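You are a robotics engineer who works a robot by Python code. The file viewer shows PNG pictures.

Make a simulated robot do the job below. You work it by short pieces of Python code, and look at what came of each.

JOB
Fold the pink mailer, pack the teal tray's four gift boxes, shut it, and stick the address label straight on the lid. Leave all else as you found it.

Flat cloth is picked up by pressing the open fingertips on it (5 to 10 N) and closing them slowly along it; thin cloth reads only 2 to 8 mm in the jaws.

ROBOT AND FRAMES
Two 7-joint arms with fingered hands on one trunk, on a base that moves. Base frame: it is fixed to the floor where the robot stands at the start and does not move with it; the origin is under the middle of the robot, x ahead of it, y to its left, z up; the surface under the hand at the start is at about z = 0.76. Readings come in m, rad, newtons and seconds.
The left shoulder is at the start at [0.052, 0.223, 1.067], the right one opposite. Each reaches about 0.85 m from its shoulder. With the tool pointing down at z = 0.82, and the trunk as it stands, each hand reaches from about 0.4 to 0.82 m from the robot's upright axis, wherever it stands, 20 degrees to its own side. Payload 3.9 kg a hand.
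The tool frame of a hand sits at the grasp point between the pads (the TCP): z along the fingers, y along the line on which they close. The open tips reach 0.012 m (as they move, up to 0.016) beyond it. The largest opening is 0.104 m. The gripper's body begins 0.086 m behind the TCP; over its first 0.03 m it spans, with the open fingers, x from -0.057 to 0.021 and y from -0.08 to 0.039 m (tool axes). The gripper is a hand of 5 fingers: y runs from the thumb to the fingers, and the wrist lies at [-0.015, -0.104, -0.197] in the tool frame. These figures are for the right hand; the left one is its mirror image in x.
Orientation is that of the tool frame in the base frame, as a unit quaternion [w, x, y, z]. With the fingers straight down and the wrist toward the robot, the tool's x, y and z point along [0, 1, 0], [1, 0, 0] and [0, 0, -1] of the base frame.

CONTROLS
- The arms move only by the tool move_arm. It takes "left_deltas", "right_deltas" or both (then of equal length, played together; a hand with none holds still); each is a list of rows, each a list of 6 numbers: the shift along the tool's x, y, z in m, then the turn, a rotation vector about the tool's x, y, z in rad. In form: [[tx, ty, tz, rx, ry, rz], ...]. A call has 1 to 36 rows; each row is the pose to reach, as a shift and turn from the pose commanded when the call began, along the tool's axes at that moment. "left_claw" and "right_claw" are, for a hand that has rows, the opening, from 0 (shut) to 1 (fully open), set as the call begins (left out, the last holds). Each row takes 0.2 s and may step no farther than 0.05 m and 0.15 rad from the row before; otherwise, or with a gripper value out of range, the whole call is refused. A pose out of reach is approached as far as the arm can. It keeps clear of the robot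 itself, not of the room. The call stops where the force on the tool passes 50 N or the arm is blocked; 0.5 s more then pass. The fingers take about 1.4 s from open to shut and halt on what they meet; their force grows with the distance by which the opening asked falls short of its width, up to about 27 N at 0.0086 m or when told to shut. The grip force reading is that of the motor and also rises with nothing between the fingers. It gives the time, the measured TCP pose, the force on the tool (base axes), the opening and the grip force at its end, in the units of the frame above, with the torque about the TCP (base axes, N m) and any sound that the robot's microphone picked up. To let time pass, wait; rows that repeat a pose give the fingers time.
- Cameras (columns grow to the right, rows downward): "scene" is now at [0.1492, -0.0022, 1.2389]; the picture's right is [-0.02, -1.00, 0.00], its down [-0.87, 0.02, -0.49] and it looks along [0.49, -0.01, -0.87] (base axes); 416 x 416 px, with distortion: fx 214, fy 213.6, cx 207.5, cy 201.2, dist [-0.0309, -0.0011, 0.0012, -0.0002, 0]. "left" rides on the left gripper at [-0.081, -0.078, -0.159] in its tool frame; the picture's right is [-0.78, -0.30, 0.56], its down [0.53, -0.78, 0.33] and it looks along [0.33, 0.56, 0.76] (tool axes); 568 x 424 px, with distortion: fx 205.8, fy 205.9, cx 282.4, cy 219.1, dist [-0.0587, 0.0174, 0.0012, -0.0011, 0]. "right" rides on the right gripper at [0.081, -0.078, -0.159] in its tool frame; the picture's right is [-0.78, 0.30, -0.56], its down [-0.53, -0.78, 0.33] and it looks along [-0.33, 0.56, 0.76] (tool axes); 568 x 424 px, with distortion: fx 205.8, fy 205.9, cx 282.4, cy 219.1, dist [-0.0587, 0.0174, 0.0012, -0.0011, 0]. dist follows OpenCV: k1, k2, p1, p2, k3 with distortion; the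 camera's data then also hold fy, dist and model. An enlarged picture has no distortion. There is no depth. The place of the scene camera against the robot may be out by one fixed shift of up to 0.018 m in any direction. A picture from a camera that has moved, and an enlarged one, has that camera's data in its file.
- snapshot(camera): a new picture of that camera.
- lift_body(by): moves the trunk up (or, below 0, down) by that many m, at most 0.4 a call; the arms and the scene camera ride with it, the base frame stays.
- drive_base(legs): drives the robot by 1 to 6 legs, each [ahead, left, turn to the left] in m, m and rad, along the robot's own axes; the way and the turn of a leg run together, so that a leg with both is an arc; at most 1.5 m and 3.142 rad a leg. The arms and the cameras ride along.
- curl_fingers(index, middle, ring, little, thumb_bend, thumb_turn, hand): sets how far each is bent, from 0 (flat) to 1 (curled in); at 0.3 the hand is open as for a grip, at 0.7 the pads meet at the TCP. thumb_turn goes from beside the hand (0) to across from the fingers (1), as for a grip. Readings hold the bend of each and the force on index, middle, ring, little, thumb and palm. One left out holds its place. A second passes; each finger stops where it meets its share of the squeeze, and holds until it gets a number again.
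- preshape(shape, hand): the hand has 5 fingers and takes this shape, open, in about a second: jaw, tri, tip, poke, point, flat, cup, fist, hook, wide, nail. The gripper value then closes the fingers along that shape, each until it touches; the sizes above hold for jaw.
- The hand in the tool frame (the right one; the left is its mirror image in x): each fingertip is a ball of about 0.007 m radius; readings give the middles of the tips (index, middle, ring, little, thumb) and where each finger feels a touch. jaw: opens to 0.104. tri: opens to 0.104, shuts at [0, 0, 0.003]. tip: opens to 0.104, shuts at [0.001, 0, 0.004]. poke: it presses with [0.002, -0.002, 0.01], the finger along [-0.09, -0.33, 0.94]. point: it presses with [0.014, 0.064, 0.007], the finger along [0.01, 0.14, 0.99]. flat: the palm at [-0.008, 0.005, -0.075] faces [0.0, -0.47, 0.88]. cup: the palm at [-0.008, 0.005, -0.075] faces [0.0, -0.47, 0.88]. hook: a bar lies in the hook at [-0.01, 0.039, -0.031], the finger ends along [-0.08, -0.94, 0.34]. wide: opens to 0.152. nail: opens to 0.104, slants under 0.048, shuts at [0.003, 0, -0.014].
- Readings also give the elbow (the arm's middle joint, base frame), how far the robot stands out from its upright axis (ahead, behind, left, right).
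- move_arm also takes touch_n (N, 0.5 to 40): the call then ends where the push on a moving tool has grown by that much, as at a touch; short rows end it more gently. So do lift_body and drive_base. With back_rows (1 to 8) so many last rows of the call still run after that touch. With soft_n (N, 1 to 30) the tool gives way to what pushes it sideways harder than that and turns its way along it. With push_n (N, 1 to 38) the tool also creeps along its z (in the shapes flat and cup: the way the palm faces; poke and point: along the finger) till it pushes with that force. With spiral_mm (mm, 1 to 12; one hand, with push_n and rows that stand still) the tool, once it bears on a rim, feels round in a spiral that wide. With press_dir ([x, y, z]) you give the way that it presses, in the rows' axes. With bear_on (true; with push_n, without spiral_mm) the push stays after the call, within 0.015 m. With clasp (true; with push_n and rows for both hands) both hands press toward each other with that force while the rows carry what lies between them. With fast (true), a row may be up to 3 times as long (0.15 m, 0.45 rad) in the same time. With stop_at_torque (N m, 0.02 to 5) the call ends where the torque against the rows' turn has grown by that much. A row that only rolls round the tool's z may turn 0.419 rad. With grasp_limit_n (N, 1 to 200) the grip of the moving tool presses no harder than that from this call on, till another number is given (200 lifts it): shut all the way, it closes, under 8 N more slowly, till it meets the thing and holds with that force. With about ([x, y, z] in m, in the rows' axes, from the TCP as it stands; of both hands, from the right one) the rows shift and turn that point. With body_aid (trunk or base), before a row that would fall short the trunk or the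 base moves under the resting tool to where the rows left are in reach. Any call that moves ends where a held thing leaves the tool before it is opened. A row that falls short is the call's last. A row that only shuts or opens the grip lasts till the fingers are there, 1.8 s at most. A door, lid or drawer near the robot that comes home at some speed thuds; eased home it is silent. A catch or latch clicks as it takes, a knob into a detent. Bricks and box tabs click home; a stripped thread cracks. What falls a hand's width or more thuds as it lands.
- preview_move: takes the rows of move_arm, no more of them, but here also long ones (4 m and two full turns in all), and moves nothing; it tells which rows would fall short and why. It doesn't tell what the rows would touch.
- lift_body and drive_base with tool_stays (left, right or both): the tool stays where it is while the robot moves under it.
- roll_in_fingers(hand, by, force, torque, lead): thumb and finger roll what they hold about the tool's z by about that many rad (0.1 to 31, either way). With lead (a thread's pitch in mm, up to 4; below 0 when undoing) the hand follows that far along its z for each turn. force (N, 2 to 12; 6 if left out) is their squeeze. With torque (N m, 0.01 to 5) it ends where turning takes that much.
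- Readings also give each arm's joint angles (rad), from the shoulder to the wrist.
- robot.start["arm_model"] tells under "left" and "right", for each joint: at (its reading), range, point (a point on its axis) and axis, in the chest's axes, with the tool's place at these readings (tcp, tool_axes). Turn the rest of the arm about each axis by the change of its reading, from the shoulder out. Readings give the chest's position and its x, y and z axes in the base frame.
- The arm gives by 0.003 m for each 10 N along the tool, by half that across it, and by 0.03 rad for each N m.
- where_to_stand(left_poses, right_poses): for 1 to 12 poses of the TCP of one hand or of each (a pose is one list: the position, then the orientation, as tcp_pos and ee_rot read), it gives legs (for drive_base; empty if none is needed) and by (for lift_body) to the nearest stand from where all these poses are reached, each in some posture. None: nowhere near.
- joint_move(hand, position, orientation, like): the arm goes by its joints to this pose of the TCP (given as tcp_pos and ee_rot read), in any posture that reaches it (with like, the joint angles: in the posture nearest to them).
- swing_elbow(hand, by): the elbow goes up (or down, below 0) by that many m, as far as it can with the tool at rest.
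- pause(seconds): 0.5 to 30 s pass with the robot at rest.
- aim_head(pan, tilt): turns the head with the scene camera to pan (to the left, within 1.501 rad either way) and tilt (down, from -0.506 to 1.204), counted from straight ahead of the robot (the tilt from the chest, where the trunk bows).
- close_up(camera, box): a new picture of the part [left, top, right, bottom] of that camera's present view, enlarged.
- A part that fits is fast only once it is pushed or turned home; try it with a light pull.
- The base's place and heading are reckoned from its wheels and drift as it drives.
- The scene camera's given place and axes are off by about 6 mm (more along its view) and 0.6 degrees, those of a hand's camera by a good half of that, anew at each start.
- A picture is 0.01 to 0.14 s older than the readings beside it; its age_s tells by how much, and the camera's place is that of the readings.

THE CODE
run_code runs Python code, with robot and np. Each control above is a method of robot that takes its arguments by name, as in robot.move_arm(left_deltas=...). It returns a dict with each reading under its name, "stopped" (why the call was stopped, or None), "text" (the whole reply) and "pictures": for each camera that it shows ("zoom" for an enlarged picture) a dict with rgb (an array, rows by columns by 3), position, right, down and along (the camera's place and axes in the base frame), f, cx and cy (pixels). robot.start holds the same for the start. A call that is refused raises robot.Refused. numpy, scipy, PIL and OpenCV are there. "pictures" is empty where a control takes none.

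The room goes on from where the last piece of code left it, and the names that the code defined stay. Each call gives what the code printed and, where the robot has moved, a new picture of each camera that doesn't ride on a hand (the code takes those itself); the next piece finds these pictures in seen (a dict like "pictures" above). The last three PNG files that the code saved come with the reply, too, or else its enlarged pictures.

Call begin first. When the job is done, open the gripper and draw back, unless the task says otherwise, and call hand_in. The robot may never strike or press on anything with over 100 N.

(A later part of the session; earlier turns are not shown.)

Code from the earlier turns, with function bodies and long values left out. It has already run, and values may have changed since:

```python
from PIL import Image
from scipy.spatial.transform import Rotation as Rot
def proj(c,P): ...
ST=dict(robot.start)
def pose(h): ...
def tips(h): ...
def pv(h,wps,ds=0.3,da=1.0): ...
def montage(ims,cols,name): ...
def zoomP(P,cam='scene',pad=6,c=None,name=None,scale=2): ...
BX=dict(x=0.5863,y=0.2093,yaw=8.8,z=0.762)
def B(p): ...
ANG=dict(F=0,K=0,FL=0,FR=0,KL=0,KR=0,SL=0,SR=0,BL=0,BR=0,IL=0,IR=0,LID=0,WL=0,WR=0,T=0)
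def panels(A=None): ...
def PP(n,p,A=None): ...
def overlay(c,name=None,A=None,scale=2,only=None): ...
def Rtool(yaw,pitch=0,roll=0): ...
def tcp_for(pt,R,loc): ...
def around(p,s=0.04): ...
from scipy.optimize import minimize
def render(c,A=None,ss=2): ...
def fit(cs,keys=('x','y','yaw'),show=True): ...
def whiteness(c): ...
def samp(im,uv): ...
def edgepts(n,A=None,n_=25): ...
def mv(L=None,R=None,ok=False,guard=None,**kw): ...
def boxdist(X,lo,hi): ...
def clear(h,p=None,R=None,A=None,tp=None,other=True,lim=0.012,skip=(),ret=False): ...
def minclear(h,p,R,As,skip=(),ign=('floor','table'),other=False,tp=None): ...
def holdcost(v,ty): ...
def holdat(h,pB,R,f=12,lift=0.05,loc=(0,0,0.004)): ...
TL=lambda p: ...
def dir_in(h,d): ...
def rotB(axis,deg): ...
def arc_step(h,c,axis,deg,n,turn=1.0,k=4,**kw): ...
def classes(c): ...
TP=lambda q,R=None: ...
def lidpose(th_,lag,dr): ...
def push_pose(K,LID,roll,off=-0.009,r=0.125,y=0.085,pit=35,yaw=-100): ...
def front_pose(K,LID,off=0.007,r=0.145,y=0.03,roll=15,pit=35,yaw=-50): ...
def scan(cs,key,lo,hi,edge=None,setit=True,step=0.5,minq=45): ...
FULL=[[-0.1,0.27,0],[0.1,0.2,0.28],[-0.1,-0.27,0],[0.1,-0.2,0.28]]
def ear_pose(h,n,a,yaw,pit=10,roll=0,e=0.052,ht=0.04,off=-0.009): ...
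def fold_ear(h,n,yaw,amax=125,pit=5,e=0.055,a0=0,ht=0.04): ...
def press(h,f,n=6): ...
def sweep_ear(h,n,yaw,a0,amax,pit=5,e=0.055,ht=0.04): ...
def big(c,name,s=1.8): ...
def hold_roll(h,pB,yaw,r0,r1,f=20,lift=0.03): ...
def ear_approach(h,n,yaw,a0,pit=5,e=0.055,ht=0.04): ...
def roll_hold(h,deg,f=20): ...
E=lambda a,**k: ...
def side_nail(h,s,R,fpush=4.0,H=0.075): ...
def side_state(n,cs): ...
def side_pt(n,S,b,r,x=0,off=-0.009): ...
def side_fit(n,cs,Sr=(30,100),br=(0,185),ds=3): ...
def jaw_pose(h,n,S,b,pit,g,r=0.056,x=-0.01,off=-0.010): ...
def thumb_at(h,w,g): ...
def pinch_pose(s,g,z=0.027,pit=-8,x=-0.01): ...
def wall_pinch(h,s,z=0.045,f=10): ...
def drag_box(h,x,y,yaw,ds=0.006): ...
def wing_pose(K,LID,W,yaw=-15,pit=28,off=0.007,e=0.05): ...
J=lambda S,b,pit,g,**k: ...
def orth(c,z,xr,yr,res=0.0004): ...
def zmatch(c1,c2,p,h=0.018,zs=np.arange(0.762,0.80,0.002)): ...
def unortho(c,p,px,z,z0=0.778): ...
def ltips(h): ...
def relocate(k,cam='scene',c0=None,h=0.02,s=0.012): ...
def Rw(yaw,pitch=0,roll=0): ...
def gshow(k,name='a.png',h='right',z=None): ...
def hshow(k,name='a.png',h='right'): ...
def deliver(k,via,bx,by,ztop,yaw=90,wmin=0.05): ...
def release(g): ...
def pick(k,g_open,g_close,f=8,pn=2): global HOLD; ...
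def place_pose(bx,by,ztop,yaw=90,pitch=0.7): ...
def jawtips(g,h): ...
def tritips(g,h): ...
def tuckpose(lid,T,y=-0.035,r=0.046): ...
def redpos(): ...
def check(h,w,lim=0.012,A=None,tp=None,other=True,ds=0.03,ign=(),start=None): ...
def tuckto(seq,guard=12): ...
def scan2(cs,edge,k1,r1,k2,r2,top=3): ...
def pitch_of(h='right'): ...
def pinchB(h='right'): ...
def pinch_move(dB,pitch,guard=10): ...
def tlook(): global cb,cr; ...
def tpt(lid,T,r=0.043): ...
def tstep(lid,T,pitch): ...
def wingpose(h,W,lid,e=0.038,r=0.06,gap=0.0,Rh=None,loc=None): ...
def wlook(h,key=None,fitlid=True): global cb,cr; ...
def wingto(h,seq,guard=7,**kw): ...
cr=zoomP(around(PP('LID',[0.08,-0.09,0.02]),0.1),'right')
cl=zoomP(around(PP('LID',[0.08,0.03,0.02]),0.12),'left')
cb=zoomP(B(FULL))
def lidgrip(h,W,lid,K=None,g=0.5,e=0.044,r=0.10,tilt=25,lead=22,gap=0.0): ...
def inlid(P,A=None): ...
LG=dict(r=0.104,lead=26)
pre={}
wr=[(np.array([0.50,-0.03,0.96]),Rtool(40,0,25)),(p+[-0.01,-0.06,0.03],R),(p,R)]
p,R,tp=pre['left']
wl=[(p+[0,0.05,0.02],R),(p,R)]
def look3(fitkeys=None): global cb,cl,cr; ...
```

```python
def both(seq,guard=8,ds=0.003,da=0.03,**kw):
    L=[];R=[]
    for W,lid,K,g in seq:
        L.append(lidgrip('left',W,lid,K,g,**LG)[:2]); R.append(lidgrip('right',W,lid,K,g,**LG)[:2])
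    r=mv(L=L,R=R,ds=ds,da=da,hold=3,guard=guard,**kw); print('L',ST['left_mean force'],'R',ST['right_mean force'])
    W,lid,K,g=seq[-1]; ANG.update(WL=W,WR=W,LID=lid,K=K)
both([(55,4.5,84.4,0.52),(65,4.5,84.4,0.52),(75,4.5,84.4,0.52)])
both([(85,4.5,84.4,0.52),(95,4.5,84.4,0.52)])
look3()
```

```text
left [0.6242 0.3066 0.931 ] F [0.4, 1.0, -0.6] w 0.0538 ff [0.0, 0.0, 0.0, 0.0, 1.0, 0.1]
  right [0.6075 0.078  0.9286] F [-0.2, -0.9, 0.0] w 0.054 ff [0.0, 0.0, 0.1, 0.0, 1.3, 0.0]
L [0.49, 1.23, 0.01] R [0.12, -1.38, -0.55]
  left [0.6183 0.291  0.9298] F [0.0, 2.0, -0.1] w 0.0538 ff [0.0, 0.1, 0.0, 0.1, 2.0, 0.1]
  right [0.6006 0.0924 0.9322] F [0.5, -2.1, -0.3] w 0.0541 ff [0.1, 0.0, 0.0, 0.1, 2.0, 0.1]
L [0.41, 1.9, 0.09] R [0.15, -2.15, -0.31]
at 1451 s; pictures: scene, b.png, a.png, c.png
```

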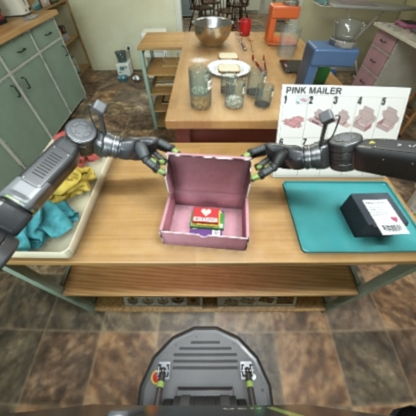

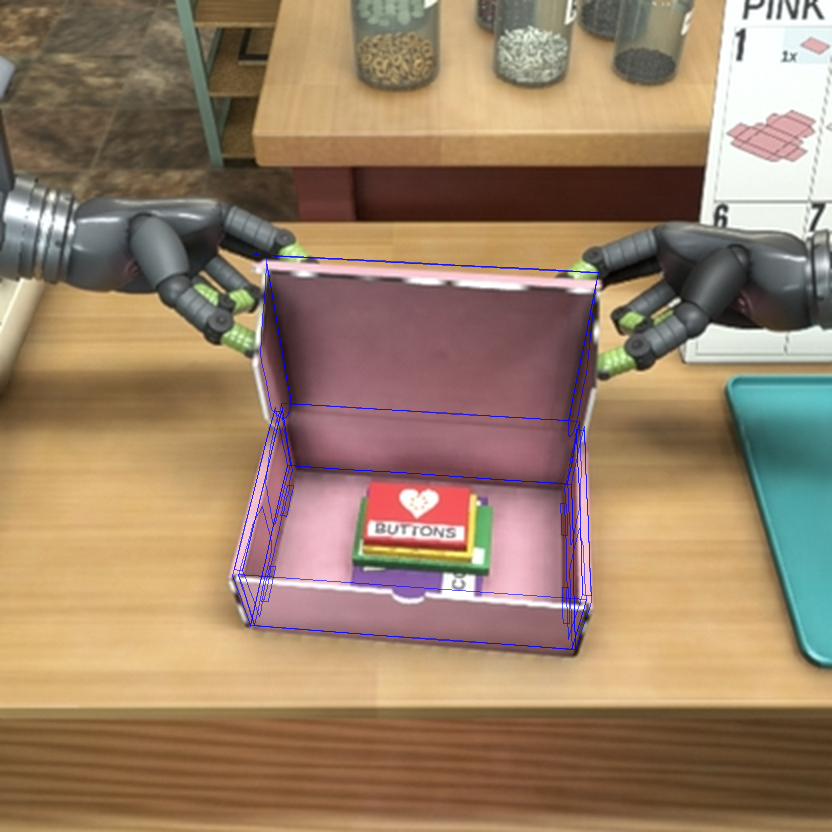

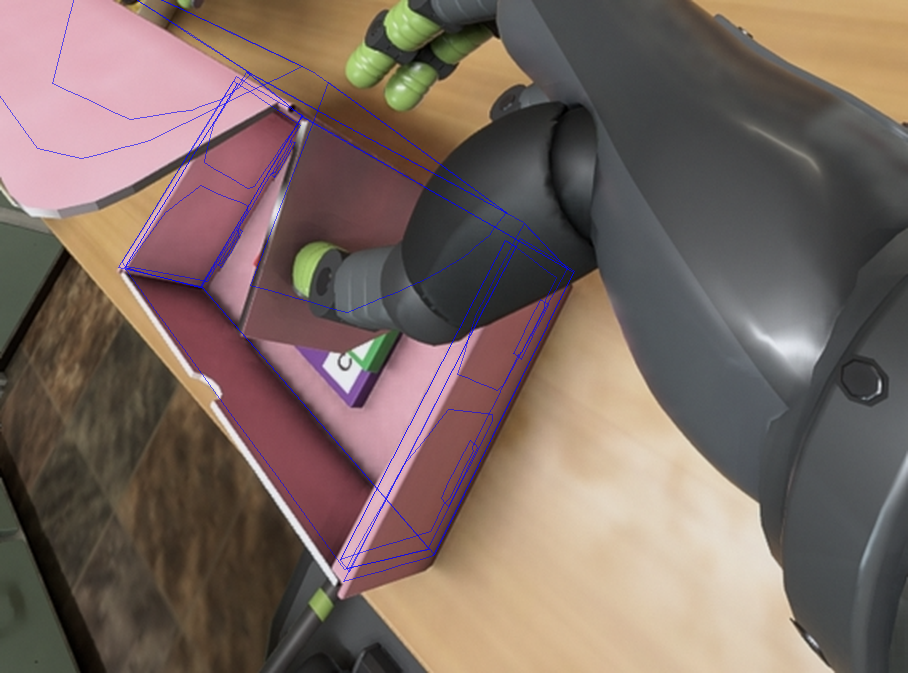

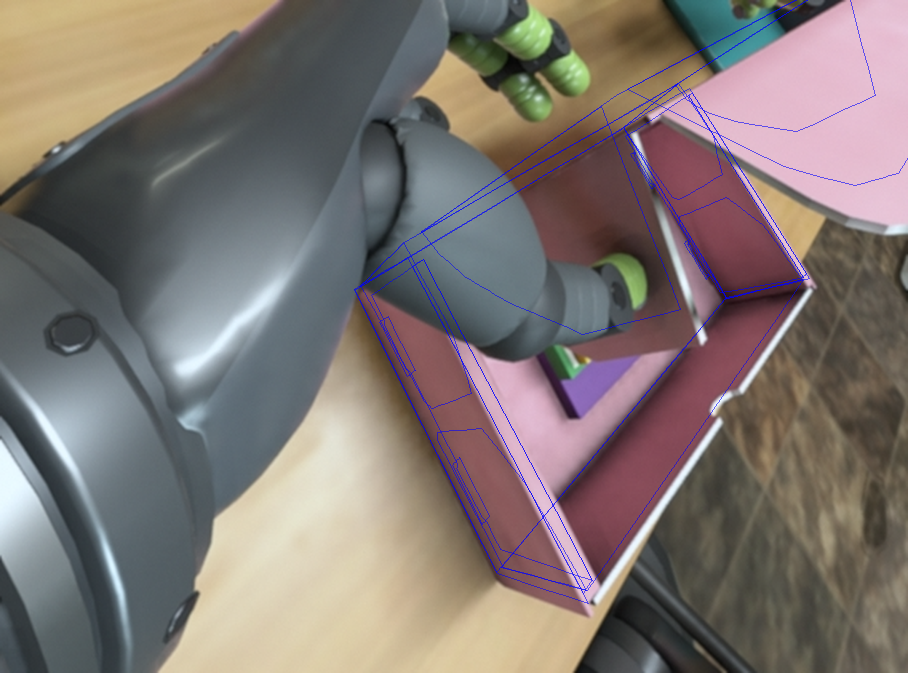

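```python
fit([cb],keys=('x','y','yaw'))
s_,a,b=scan2([cb],'T','LID',np.arange(0,15,0.5),'T',[54],2); ANG.update(LID=a,T=b)
scan([cb],'WL',75,110,minq=20); scan([cb],'WR',75,110,minq=20)
print(ANG)
for h in ('left','right'): print(h,np.round(inlid(tips(h)[[0,1,4]]),4).tolist())
z1=zoomP(around(B([0.06,0.108,0.085]).reshape(3),0.03)); z2=zoomP(around(B([0.06,-0.108,0.085]).reshape(3),0.03))
montage([Image.fromarray(z['rgb']).resize((620,620),Image.LANCZOS) for z in (z1,z2)],2,'a.png')
overlay(cb,'b.png')
```

```text
fit {'x': 0.5377, 'y': 0.1985, 'yaw': -4.6446} cost 794
[(172.6, 6.5, 54.0), (170.6, 6.0, 54.0)]
WL [(94.2, 74)]
WR [(90.2, 40)]
{'F': 91.2, 'K': 84.4, 'FL': 90, 'FR': 90, 'KL': 90, 'KR': 90, 'SL': 90, 'SR': 90, 'BL': 90, 'BR': 90, 'IL': 90, 'IR': 90, 'LID': 6.5, 'WL': 94.2, 'WR': 90.2, 'T': 54.0}
left [[0.0975, 0.0781, -0.0239], [0.0811, 0.0852, -0.0235], [0.1049, 0.1099, 0.0376]]
right [[0.0999, -0.081, -0.0211], [0.0833, -0.087, -0.0219], [0.1069, -0.1119, 0.0391]]
at 1451 s; pictures: a.png, b.png
```

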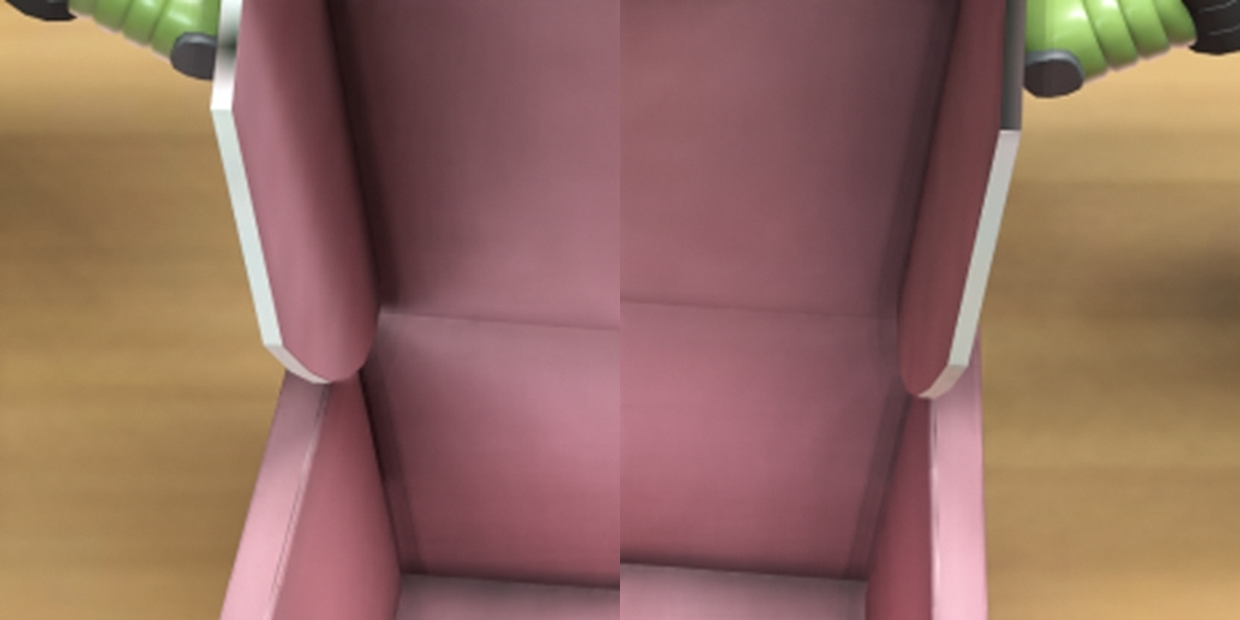

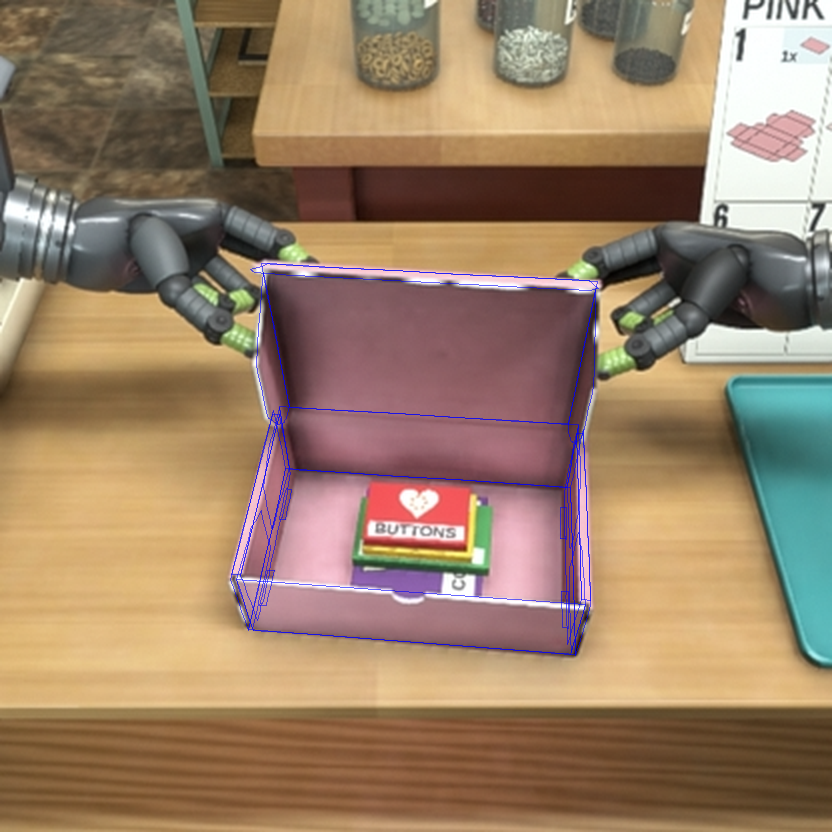

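```python
LG=dict(r=0.105,lead=26,e=0.040)
both([(97,6.5,84.4,0.42)],left_claw=0.42,right_claw=0.42,ds=0.0015)
for h in ('left','right'): print(h,np.round(inlid(tips(h)[[0,1,4]]),4).tolist())
LG['r']=0.103
both([(97,8,88,0.42),(97,13,89,0.42),(97,20,89,0.42)])
def lidfit():
    global cb
    cb=zoomP(B(FULL)); fit([cb],keys=('x','y','yaw'))
    s_,a,b=scan2([cb],'T','LID',np.arange(ANG['LID']-16,ANG['LID']+10,0.5),'T',[ANG['T']],2); ANG.update(LID=a)
    fit([cb],keys=('x','y','yaw'))
    for h in ('left','right'): print(h,np.round(inlid(tips(h)[[0,1,4]]),4).tolist())
ANG.update(WL=92,WR=92); lidfit(); look3()
```

```text
left [0.61   0.2927 0.9327] F [-0.4, 0.9, 1.1] w 0.0428 ff [0.0, 0.0, 0.0, 0.0, 1.9, 0.0]
  right [0.5933 0.0936 0.9314] F [0.1, -1.1, 0.7] w 0.0439 ff [0.0, 0.1, 0.1, 0.0, 1.3, 0.0]
L [-0.39, 1.62, -0.16] R [-0.04, -1.42, 0.44]
left [[0.1028, 0.0811, -0.0114], [0.0858, 0.0891, -0.011], [0.1065, 0.1082, 0.0401]]
right [[0.1002, -0.0819, -0.0112], [0.085, -0.0896, -0.0105], [0.1055, -0.109, 0.0421]]
  left [0.5746 0.2969 0.9189] F [0.3, 1.4, 0.5] w 0.0427 ff [0.5, 0.2, 0.0, 0.1, 1.2, 0.0]
  right [0.5584 0.0963 0.9211] F [0.9, -0.8, 1.1] w 0.0418 ff [0.9, 0.0, 0.1, 0.0, 1.1, 0.1]
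L [0.24, 0.75, 0.9] R [0.3, -1.33, 0.17]
fit {'x': 0.5514, 'y': 0.1997, 'yaw': -3.4078} cost 1693
[(182.2, 17.0, 54.0), (178.3, 16.5, 54.0)]
fit {'x': 0.5428, 'y': 0.2001, 'yaw': -3.7484} cost 1112
left [[0.0998, 0.0793, -0.0016], [0.0828, 0.0873, -0.0024], [0.0996, 0.1089, 0.0506]]
right [[0.1022, -0.0853, 0.0], [0.0861, -0.0927, -0.0005], [0.103, -0.1119, 0.0536]]
at 1458 s; pictures: scene, b.png, a.png, c.png
```

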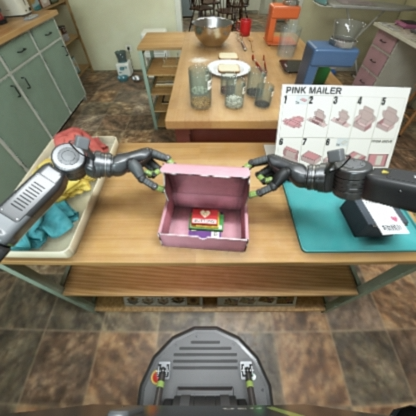

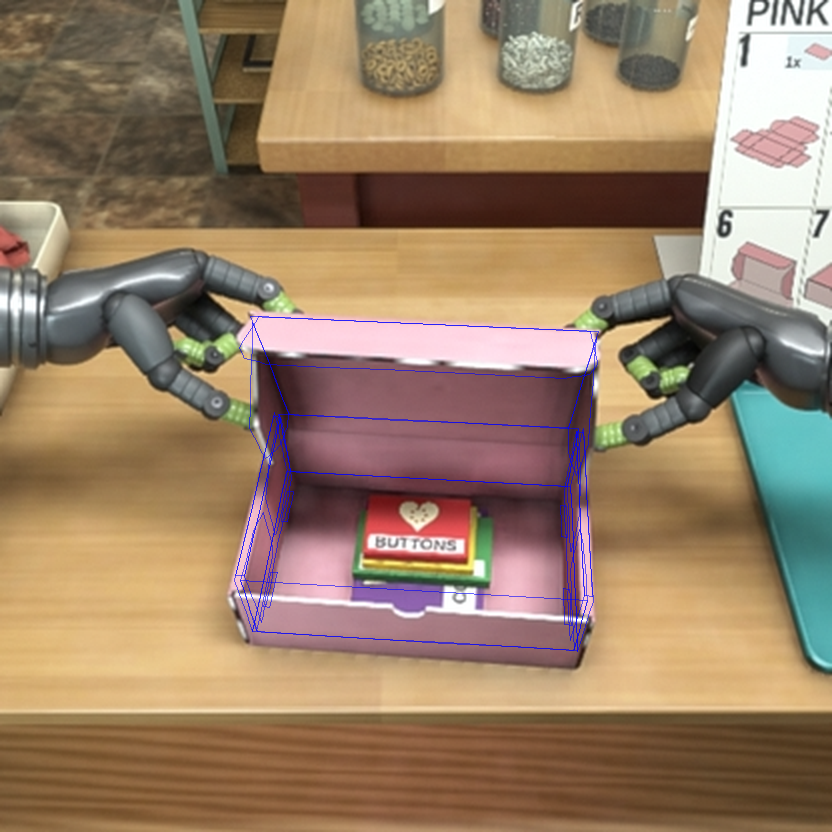

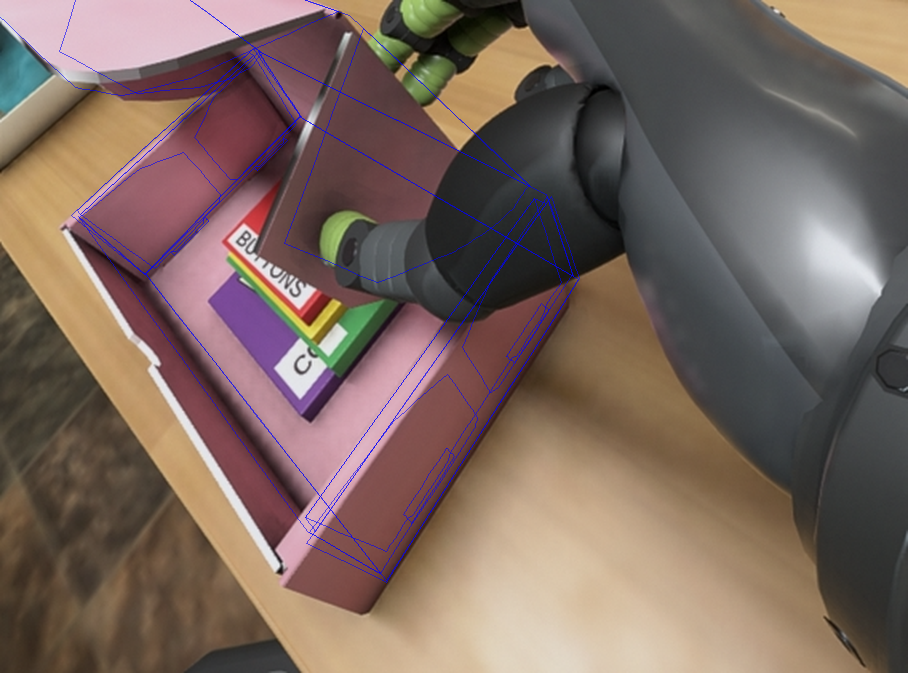

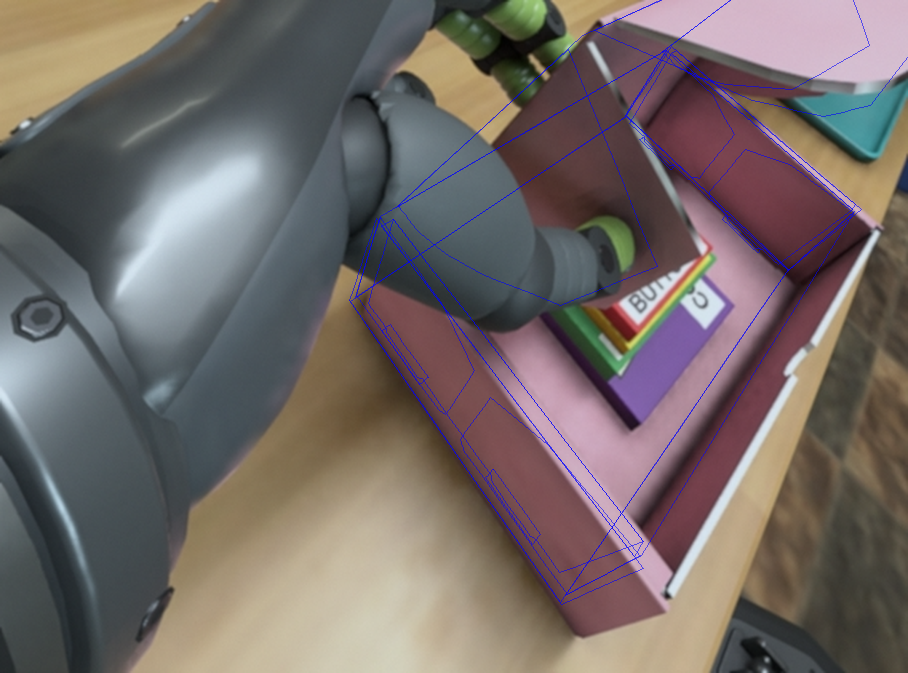

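```python
from scipy.ndimage import gaussian_filter
def efit(cs,keys,edges=('F','T'),sil=None,w_sil=0.02):
    sc=np.array([0.002 if k in('x','y','z') else (0.6 if k=='yaw' else 2.0) for k in keys]); x0=np.array([BX[k] if k in BX else ANG[k] for k in keys],float)
    def setv(v):
        for k,a in zip(keys,x0+v*sc): (BX if k in BX else ANG)[k]=float(a)
    W0=[whiteness(c).astype(np.float32) for c in cs]; v=np.zeros(len(keys)); cl_=classes(sil) if sil is not None else None
    for sg in (5,2,0.7):
        Ws=[gaussian_filter(w,sg) for w in W0]
        def cost(v):
            setv(v); s=0
            for c,w in zip(cs,Ws):
                for e in edges:
                    a,ok=samp(w,proj(c,edgepts(e)))
                    if ok.sum()>6: s-=np.mean(a[ok])
            if sil is not None:
                m=render(sil); s+=w_sil*(((1-m)*cl_[0]).sum()+(m*cl_[1]).sum())
            return s+0.05*(v**2).sum()
        r=minimize(cost,v,method='Nelder-Mead',options=dict(initial_simplex=np.r_[[v],v+np.eye(len(keys))*sg*0.4],xatol=0.05,fatol=0.1,maxfev=400)); v=r.x
    setv(v); print({k:round(BX[k] if k in BX else ANG[k],4) for k in keys},round(r.fun))
BX.update(x=0.528,y=0.199,yaw=-4.4); ANG.update(K=89,LID=14,F=90)
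efit([cb],('x','y','yaw','LID','T'),sil=cb,w_sil=0.05)
for h in ('left','right'): print(h,np.round(inlid(tips(h)[[0,1,4]]),4).tolist())
overlay(cb,'b.png'); overlay(cr,'a.png',scale=1.6)
z1=zoomP(around(B([0.05,0.108,0.08]).reshape(3),0.03)); z2=zoomP(around(B([0.05,-0.108,0.08]).reshape(3),0.03))
montage([Image.fromarray(z['rgb']).resize((620,620),Image.LANCZOS) for z in (z1,z2)],2,'c.png')
```

```text
{'x': 0.5329, 'y': 0.2007, 'yaw': -4.4488, 'LID': 13.3531, 'T': 50.993} -333
left [[0.0978, 0.08, -0.0039], [0.0809, 0.0881, -0.0057], [0.0944, 0.1091, 0.0484]]
right [[0.0997, -0.0845, -0.0042], [0.0836, -0.0919, -0.0058], [0.097, -0.1118, 0.049]]
at 1458 s; pictures: b.png, a.png, c.png
```

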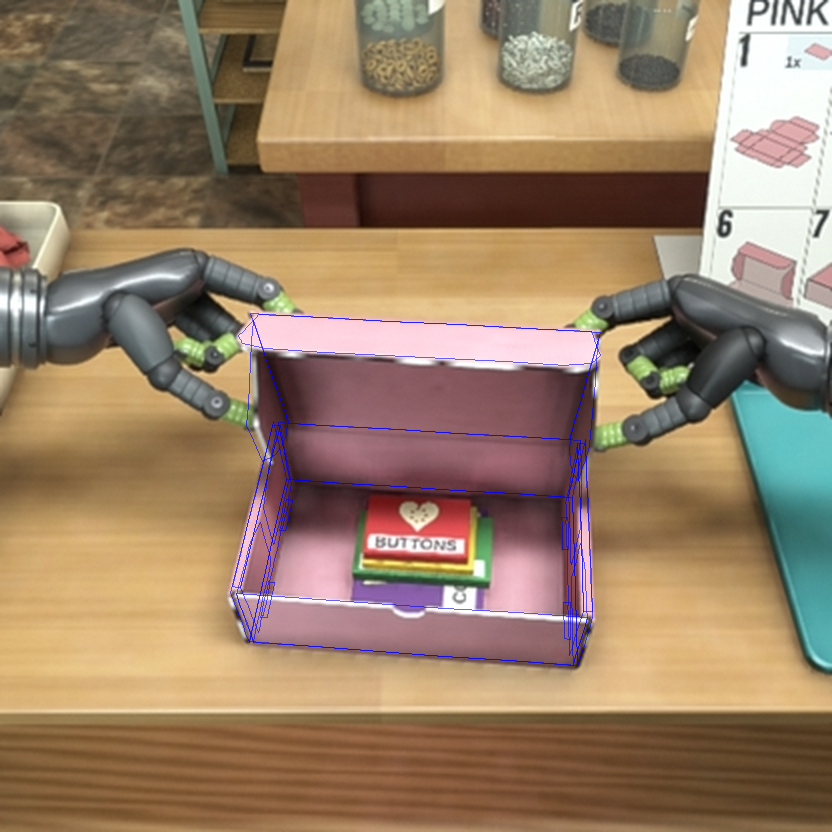

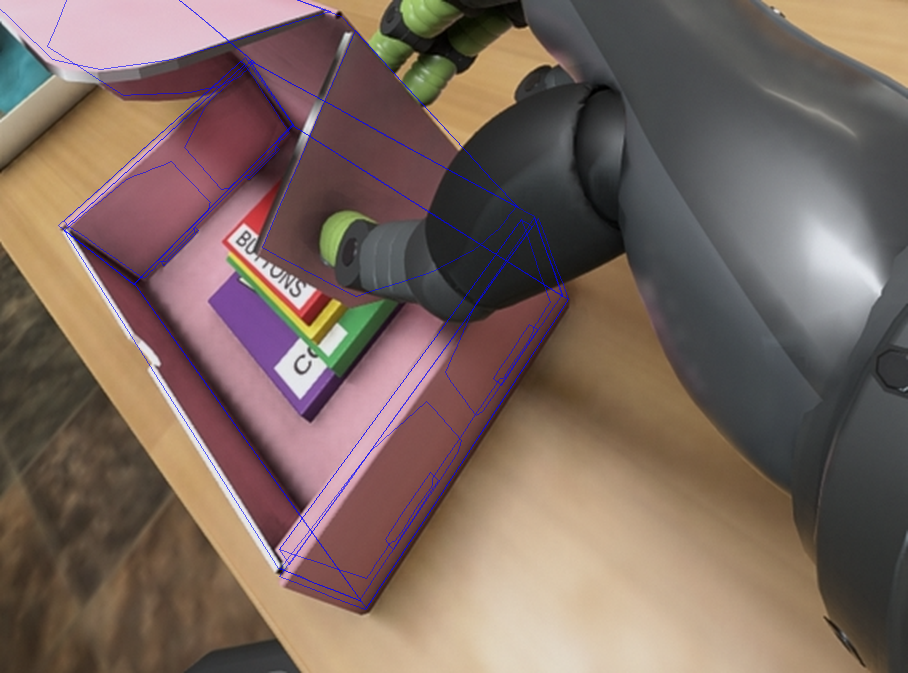

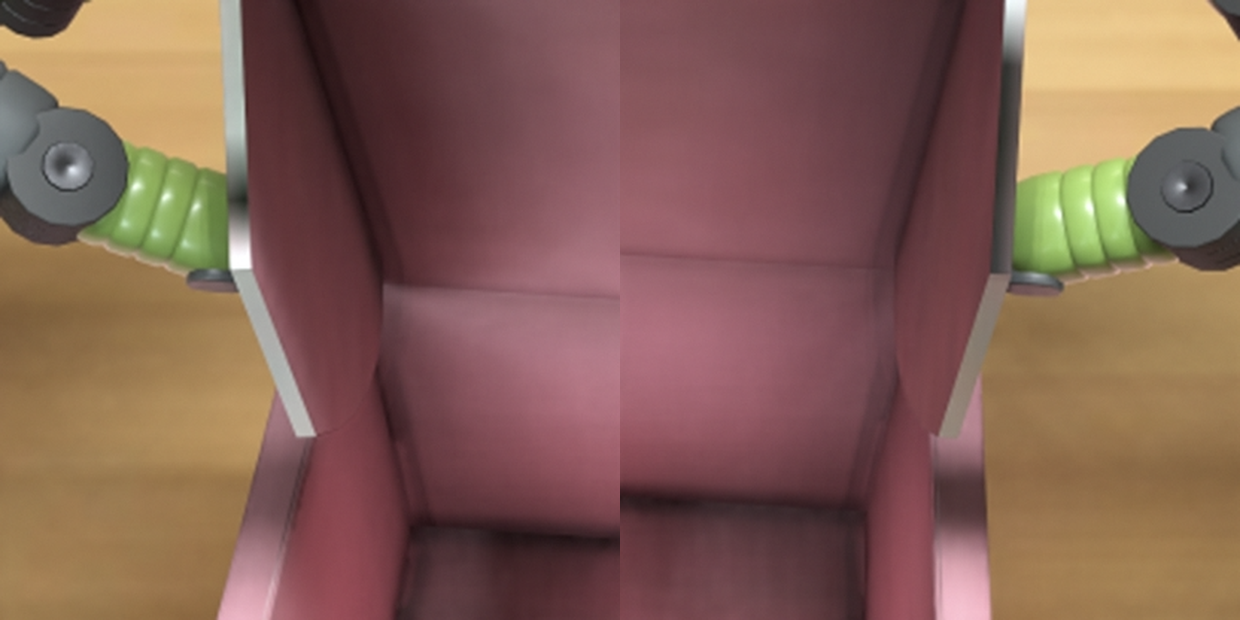

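```python
def both2(seq,guard=8,ds=0.003,da=0.03,W=96,K=89,g=0.42,**kw):
    L=[];R=[]
    for lid,r_ in seq:
        o=dict(LG); o['r']=r_
        L.append(lidgrip('left',W,lid,K,g,**o)[:2]); R.append(lidgrip('right',W,lid,K,g,**o)[:2])
    r=mv(L=L,R=R,ds=ds,da=da,hold=3,guard=guard,**kw); print('L',ST['left_mean force'],'R',ST['right_mean force'])
    ANG.update(LID=seq[-1][0])
LG['e']=0.044
both2([(15,0.092),(22,0.089),(30,0.085)])
cb=zoomP(B(FULL)); efit([cb],('x','y','yaw','LID','T'),sil=cb,w_sil=0.05)
for h in ('left','right'): print(h,np.round(inlid(tips(h)[[0,1,4]]),4).tolist())
look3()
```

```text
left [0.5606 0.2979 0.896 ] F [0.5, 1.7, 1.3] w 0.0435 ff [1.2, 0.1, 0.1, 0.0, 1.2, 0.1]
  right [0.5442 0.0973 0.8955] F [1.3, -0.9, 0.5] w 0.0429 ff [1.6, 0.0, 0.0, 0.0, 1.2, 0.1]
L [0.46, 0.5, 1.72] R [0.94, -0.77, 1.63]
{'x': 0.5328, 'y': 0.2011, 'yaw': -4.4897, 'LID': 26.8693, 'T': 50.0012} -351
left [[0.0839, 0.0798, -0.0042], [0.0669, 0.0879, -0.0048], [0.0837, 0.1083, 0.0486]]
right [[0.0833, -0.0846, -0.0032], [0.067, -0.0921, -0.004], [0.0835, -0.1118, 0.0493]]
at 1462 s; pictures: scene, b.png, a.png, c.png
```

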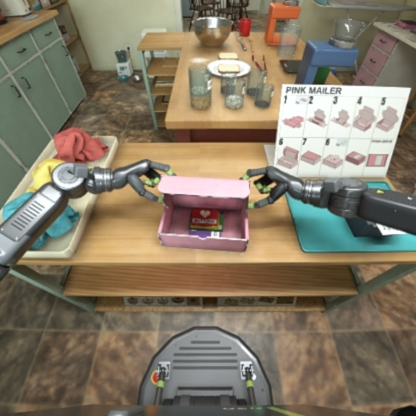

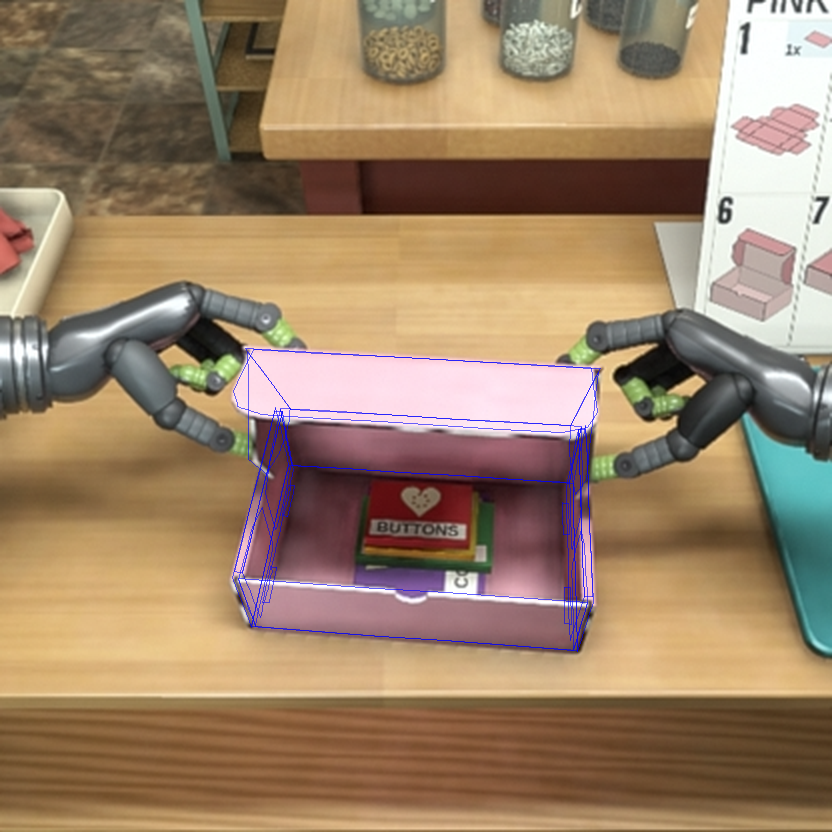

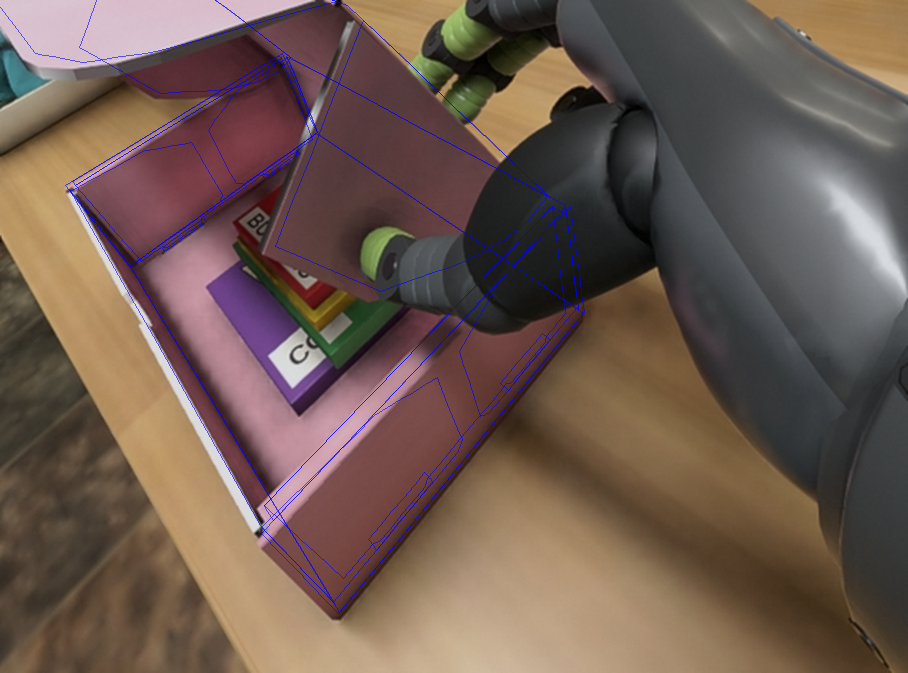

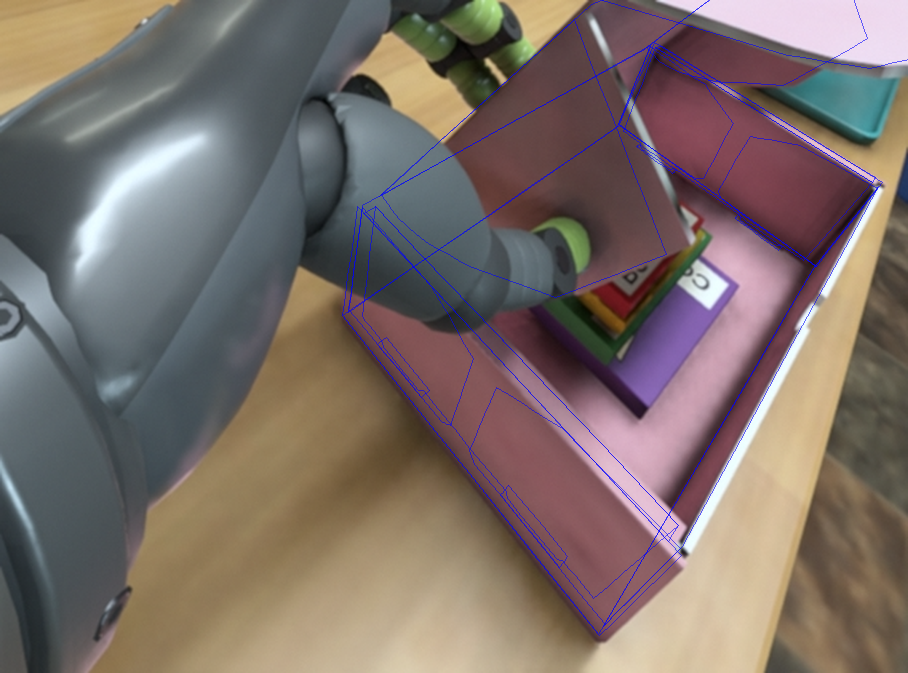

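```python
both2([(36,0.084),(42,0.083),(48,0.082)],W=95)
cb=zoomP(B(FULL)); ANG['LID']=45; efit([cb],('x','y','yaw','LID','T'),sil=cb,w_sil=0.05)
for h in ('left','right'): print(h,np.round(inlid(tips(h)[[0,1,4]]),4).tolist()); clear(h,other=False)
look3()
```

```text
left [0.5449 0.3019 0.8717] F [0.3, 0.6, 2.0] w 0.0439 ff [1.6, 0.1, 0.0, 0.0, 0.7, 0.0]
  right [0.5301 0.1009 0.871 ] F [0.2, -1.0, 1.2] w 0.0433 ff [1.0, 0.1, 0.0, 0.1, 1.3, 0.0]
L [0.35, 0.92, 1.88] R [0.12, -2.01, 1.61]
{'x': 0.5321, 'y': 0.2018, 'yaw': -4.1389, 'LID': 46.1592, 'T': 51.0227} -264
left [[0.0788, 0.0819, -0.0046], [0.0618, 0.0899, -0.0049], [0.0796, 0.1105, 0.0481]]
left reach 0.459 [(-4, 'LID', 'tip0'), (-2, 'WL', 'tip4'), (11, 'BL', 'tip4')]
right [[0.0778, -0.0832, -0.0041], [0.0614, -0.0906, -0.0042], [0.0797, -0.1091, 0.0493]]
right reach 0.418 [(-5, 'LID', 'tip0'), (-3, 'WR', 'tip4'), (10, 'BR', 'tip4')]
at 1466 s; pictures: scene, b.png, a.png, c.png
```

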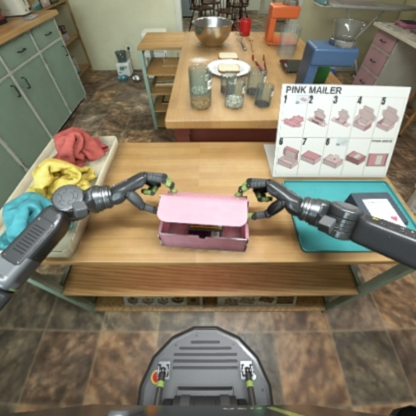

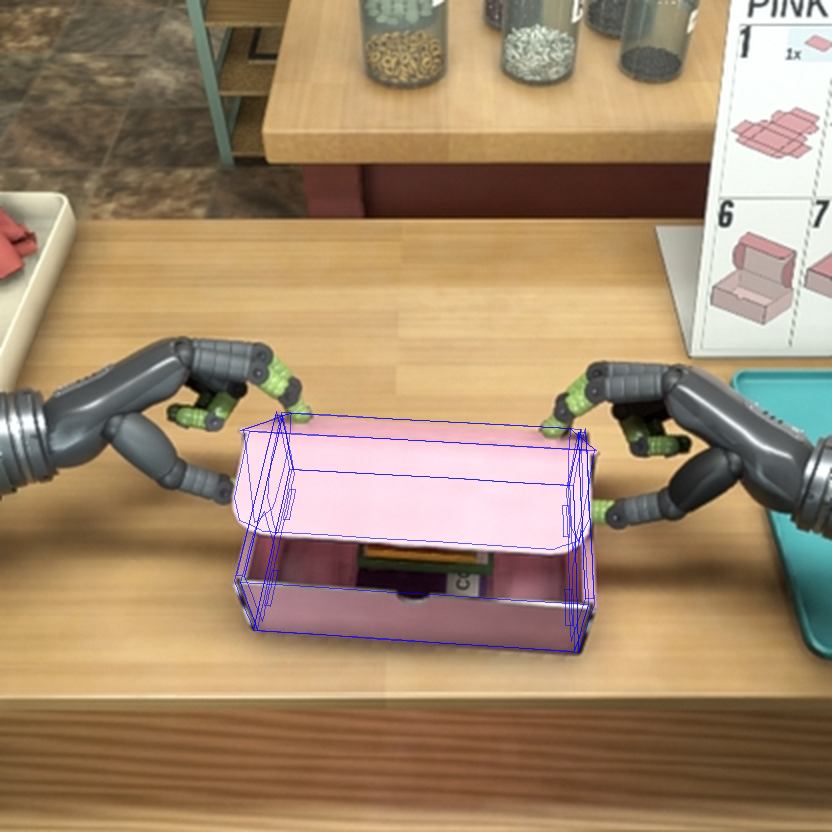

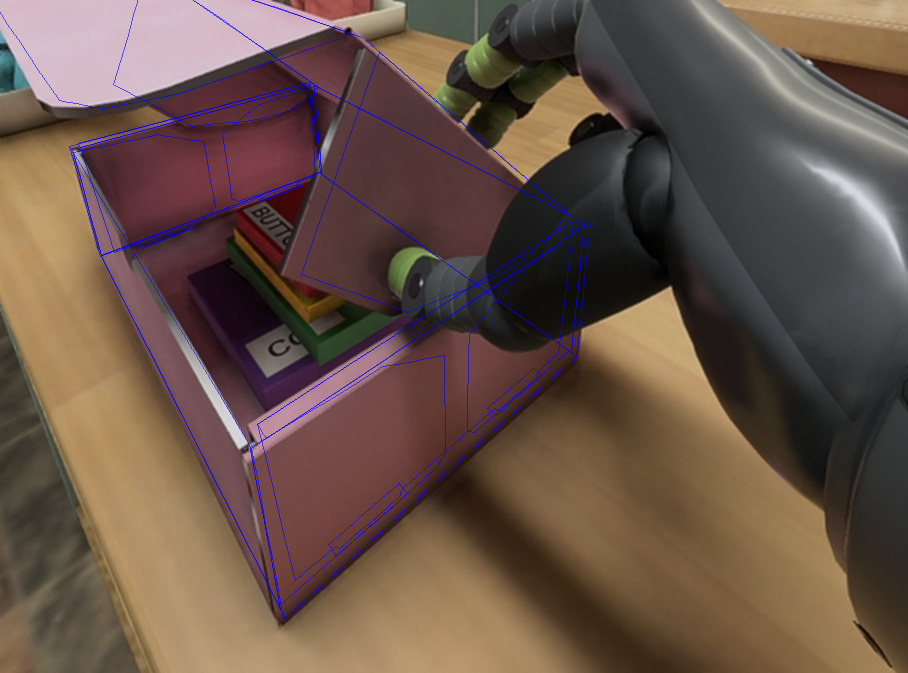

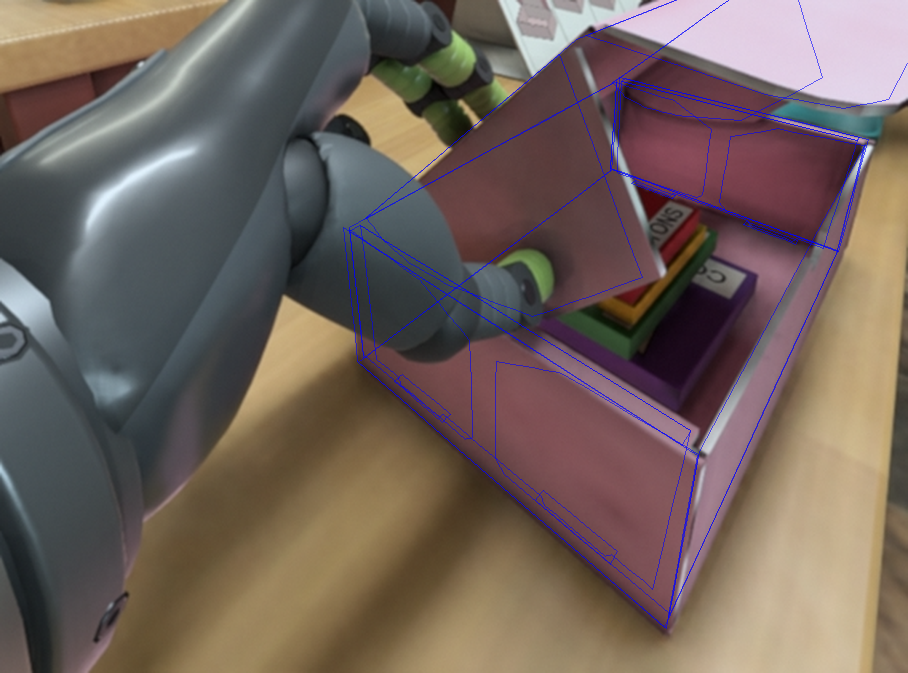

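```python
ANG['LID']=47
def lidaxes(A=None):
    M=panels(A)['LID'][0]; return M[:3,0],M[:3,1],M[:3,2]
def rot_about(h,pt,axis,deg,start=None):
    p,R=start or pose(h); Q=Rot.from_rotvec(np.array(axis)/np.linalg.norm(axis)*np.radians(deg)).as_matrix(); return pt+Q@(p-pt),Q@R
er,ey,en=lidaxes(); W_={}
for h,s in (('left',1),('right',-1)):
    t=tips(h); best=None
    for sg in (1,-1):
        p,R=rot_about(h,t[0],er,sg*18); th=inlid([p+R@np.array(ST[h+'_fingertips'][4])])[0]
        if best is None or abs(th[1])>best[0]: best=(abs(th[1]),sg)
    W_[h]=[rot_about(h,t[0],er,best[1]*a) for a in (6,12,18)]; clear(h,*W_[h][-1],other=False)
r=mv(L=W_['left'],R=W_['right'],ds=0.003,da=0.03,hold=3,guard=6); print(ST['left_mean force'],ST['right_mean force'])
for i in range(3):
    hp=PP('LID',[0,0,0]); W2={}
    for h in W_:
        p,R=rot_about(h,hp,ey,4); W2[h]=[(p,pose(h)[1]@np.eye(3))]
        t0=tips(h)[0]; t1=hp+Rot.from_rotvec(ey*np.radians(4)).as_matrix()@(t0-hp); W2[h]=[(pose(h)[0]+t1-t0,pose(h)[1])]
    r=mv(L=W2['left'],R=W2['right'],ds=0.002,hold=4); print(ST['left_mean force'],ST['right_mean force'])
    if ST['left_finger forces'][0]+ST['right_finger forces'][0]+ST['left_finger forces'][1]+ST['right_finger forces'][1]<0.35: break
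cb=zoomP(B(FULL)); ANG['LID']=47-4*(i+1)+2; efit([cb],('x','y','yaw','LID','T'),sil=cb,w_sil=0.05)
look3()
```

```text
left reach 0.481 [(-3, 'LID', 'tip0'), (11, 'WL', 'tip1')]
right reach 0.438 [(-4, 'LID', 'tip0'), (10, 'WR', 'tip1')]
  left [0.5511 0.3075 0.8771] F [0.9, -0.8, 1.0] w 0.0438 ff [1.0, 0.0, 0.0, 0.2, 0.0, 0.1]
  right [0.5366 0.0942 0.8766] F [-0.8, -0.1, 0.6] w 0.0438 ff [1.0, 0.0, 0.1, 0.1, 0.0, 0.0]
[0.79, -0.26, 0.8] [0.27, 0.22, 0.43]
  left [0.5558 0.3084 0.8799] F [0.5, -0.9, -0.7] w 0.0441 ff [0.2, 0.0, 0.1, 0.0, 0.0, 0.0]
  right [0.5405 0.0932 0.8803] F [1.9, 1.2, -0.1] w 0.0447 ff [0.6, 0.0, 0.0, 0.1, 0.1, 0.1]
[0.73, 0.02, 0.04] [0.27, 0.1, 0.12]
  left [0.5603 0.308  0.8837] F [0.2, -0.3, -0.1] w 0.0439 ff [0.0, 0.0, 0.0, 0.0, 0.0, 0.0]
  right [0.5438 0.0931 0.8826] F [0.7, -0.7, 0.6] w 0.0444 ff [0.4, 0.1, 0.1, 0.0, 0.0, 0.0]
[0.37, 0.18, -0.03] [0.4, 0.23, 0.17]
  left [0.5654 0.3061 0.8865] F [0.2, -0.6, 0.0] w 0.0439 ff [0.0, 0.1, 0.1, 0.0, 0.0, 0.0]
  right [0.5478 0.0937 0.8852] F [0.4, -0.9, 0.5] w 0.0443 ff [0.0, 0.0, 0.0, 0.1, 0.0, 0.0]
[0.03, 0.15, -0.17] [0.08, -0.06, 0.49]
{'x': 0.5318, 'y': 0.2014, 'yaw': -4.5058, 'LID': 36.3395, 'T': 50.2059} -361
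at 1474 s; pictures: scene, b.png, a.png, c.png
```

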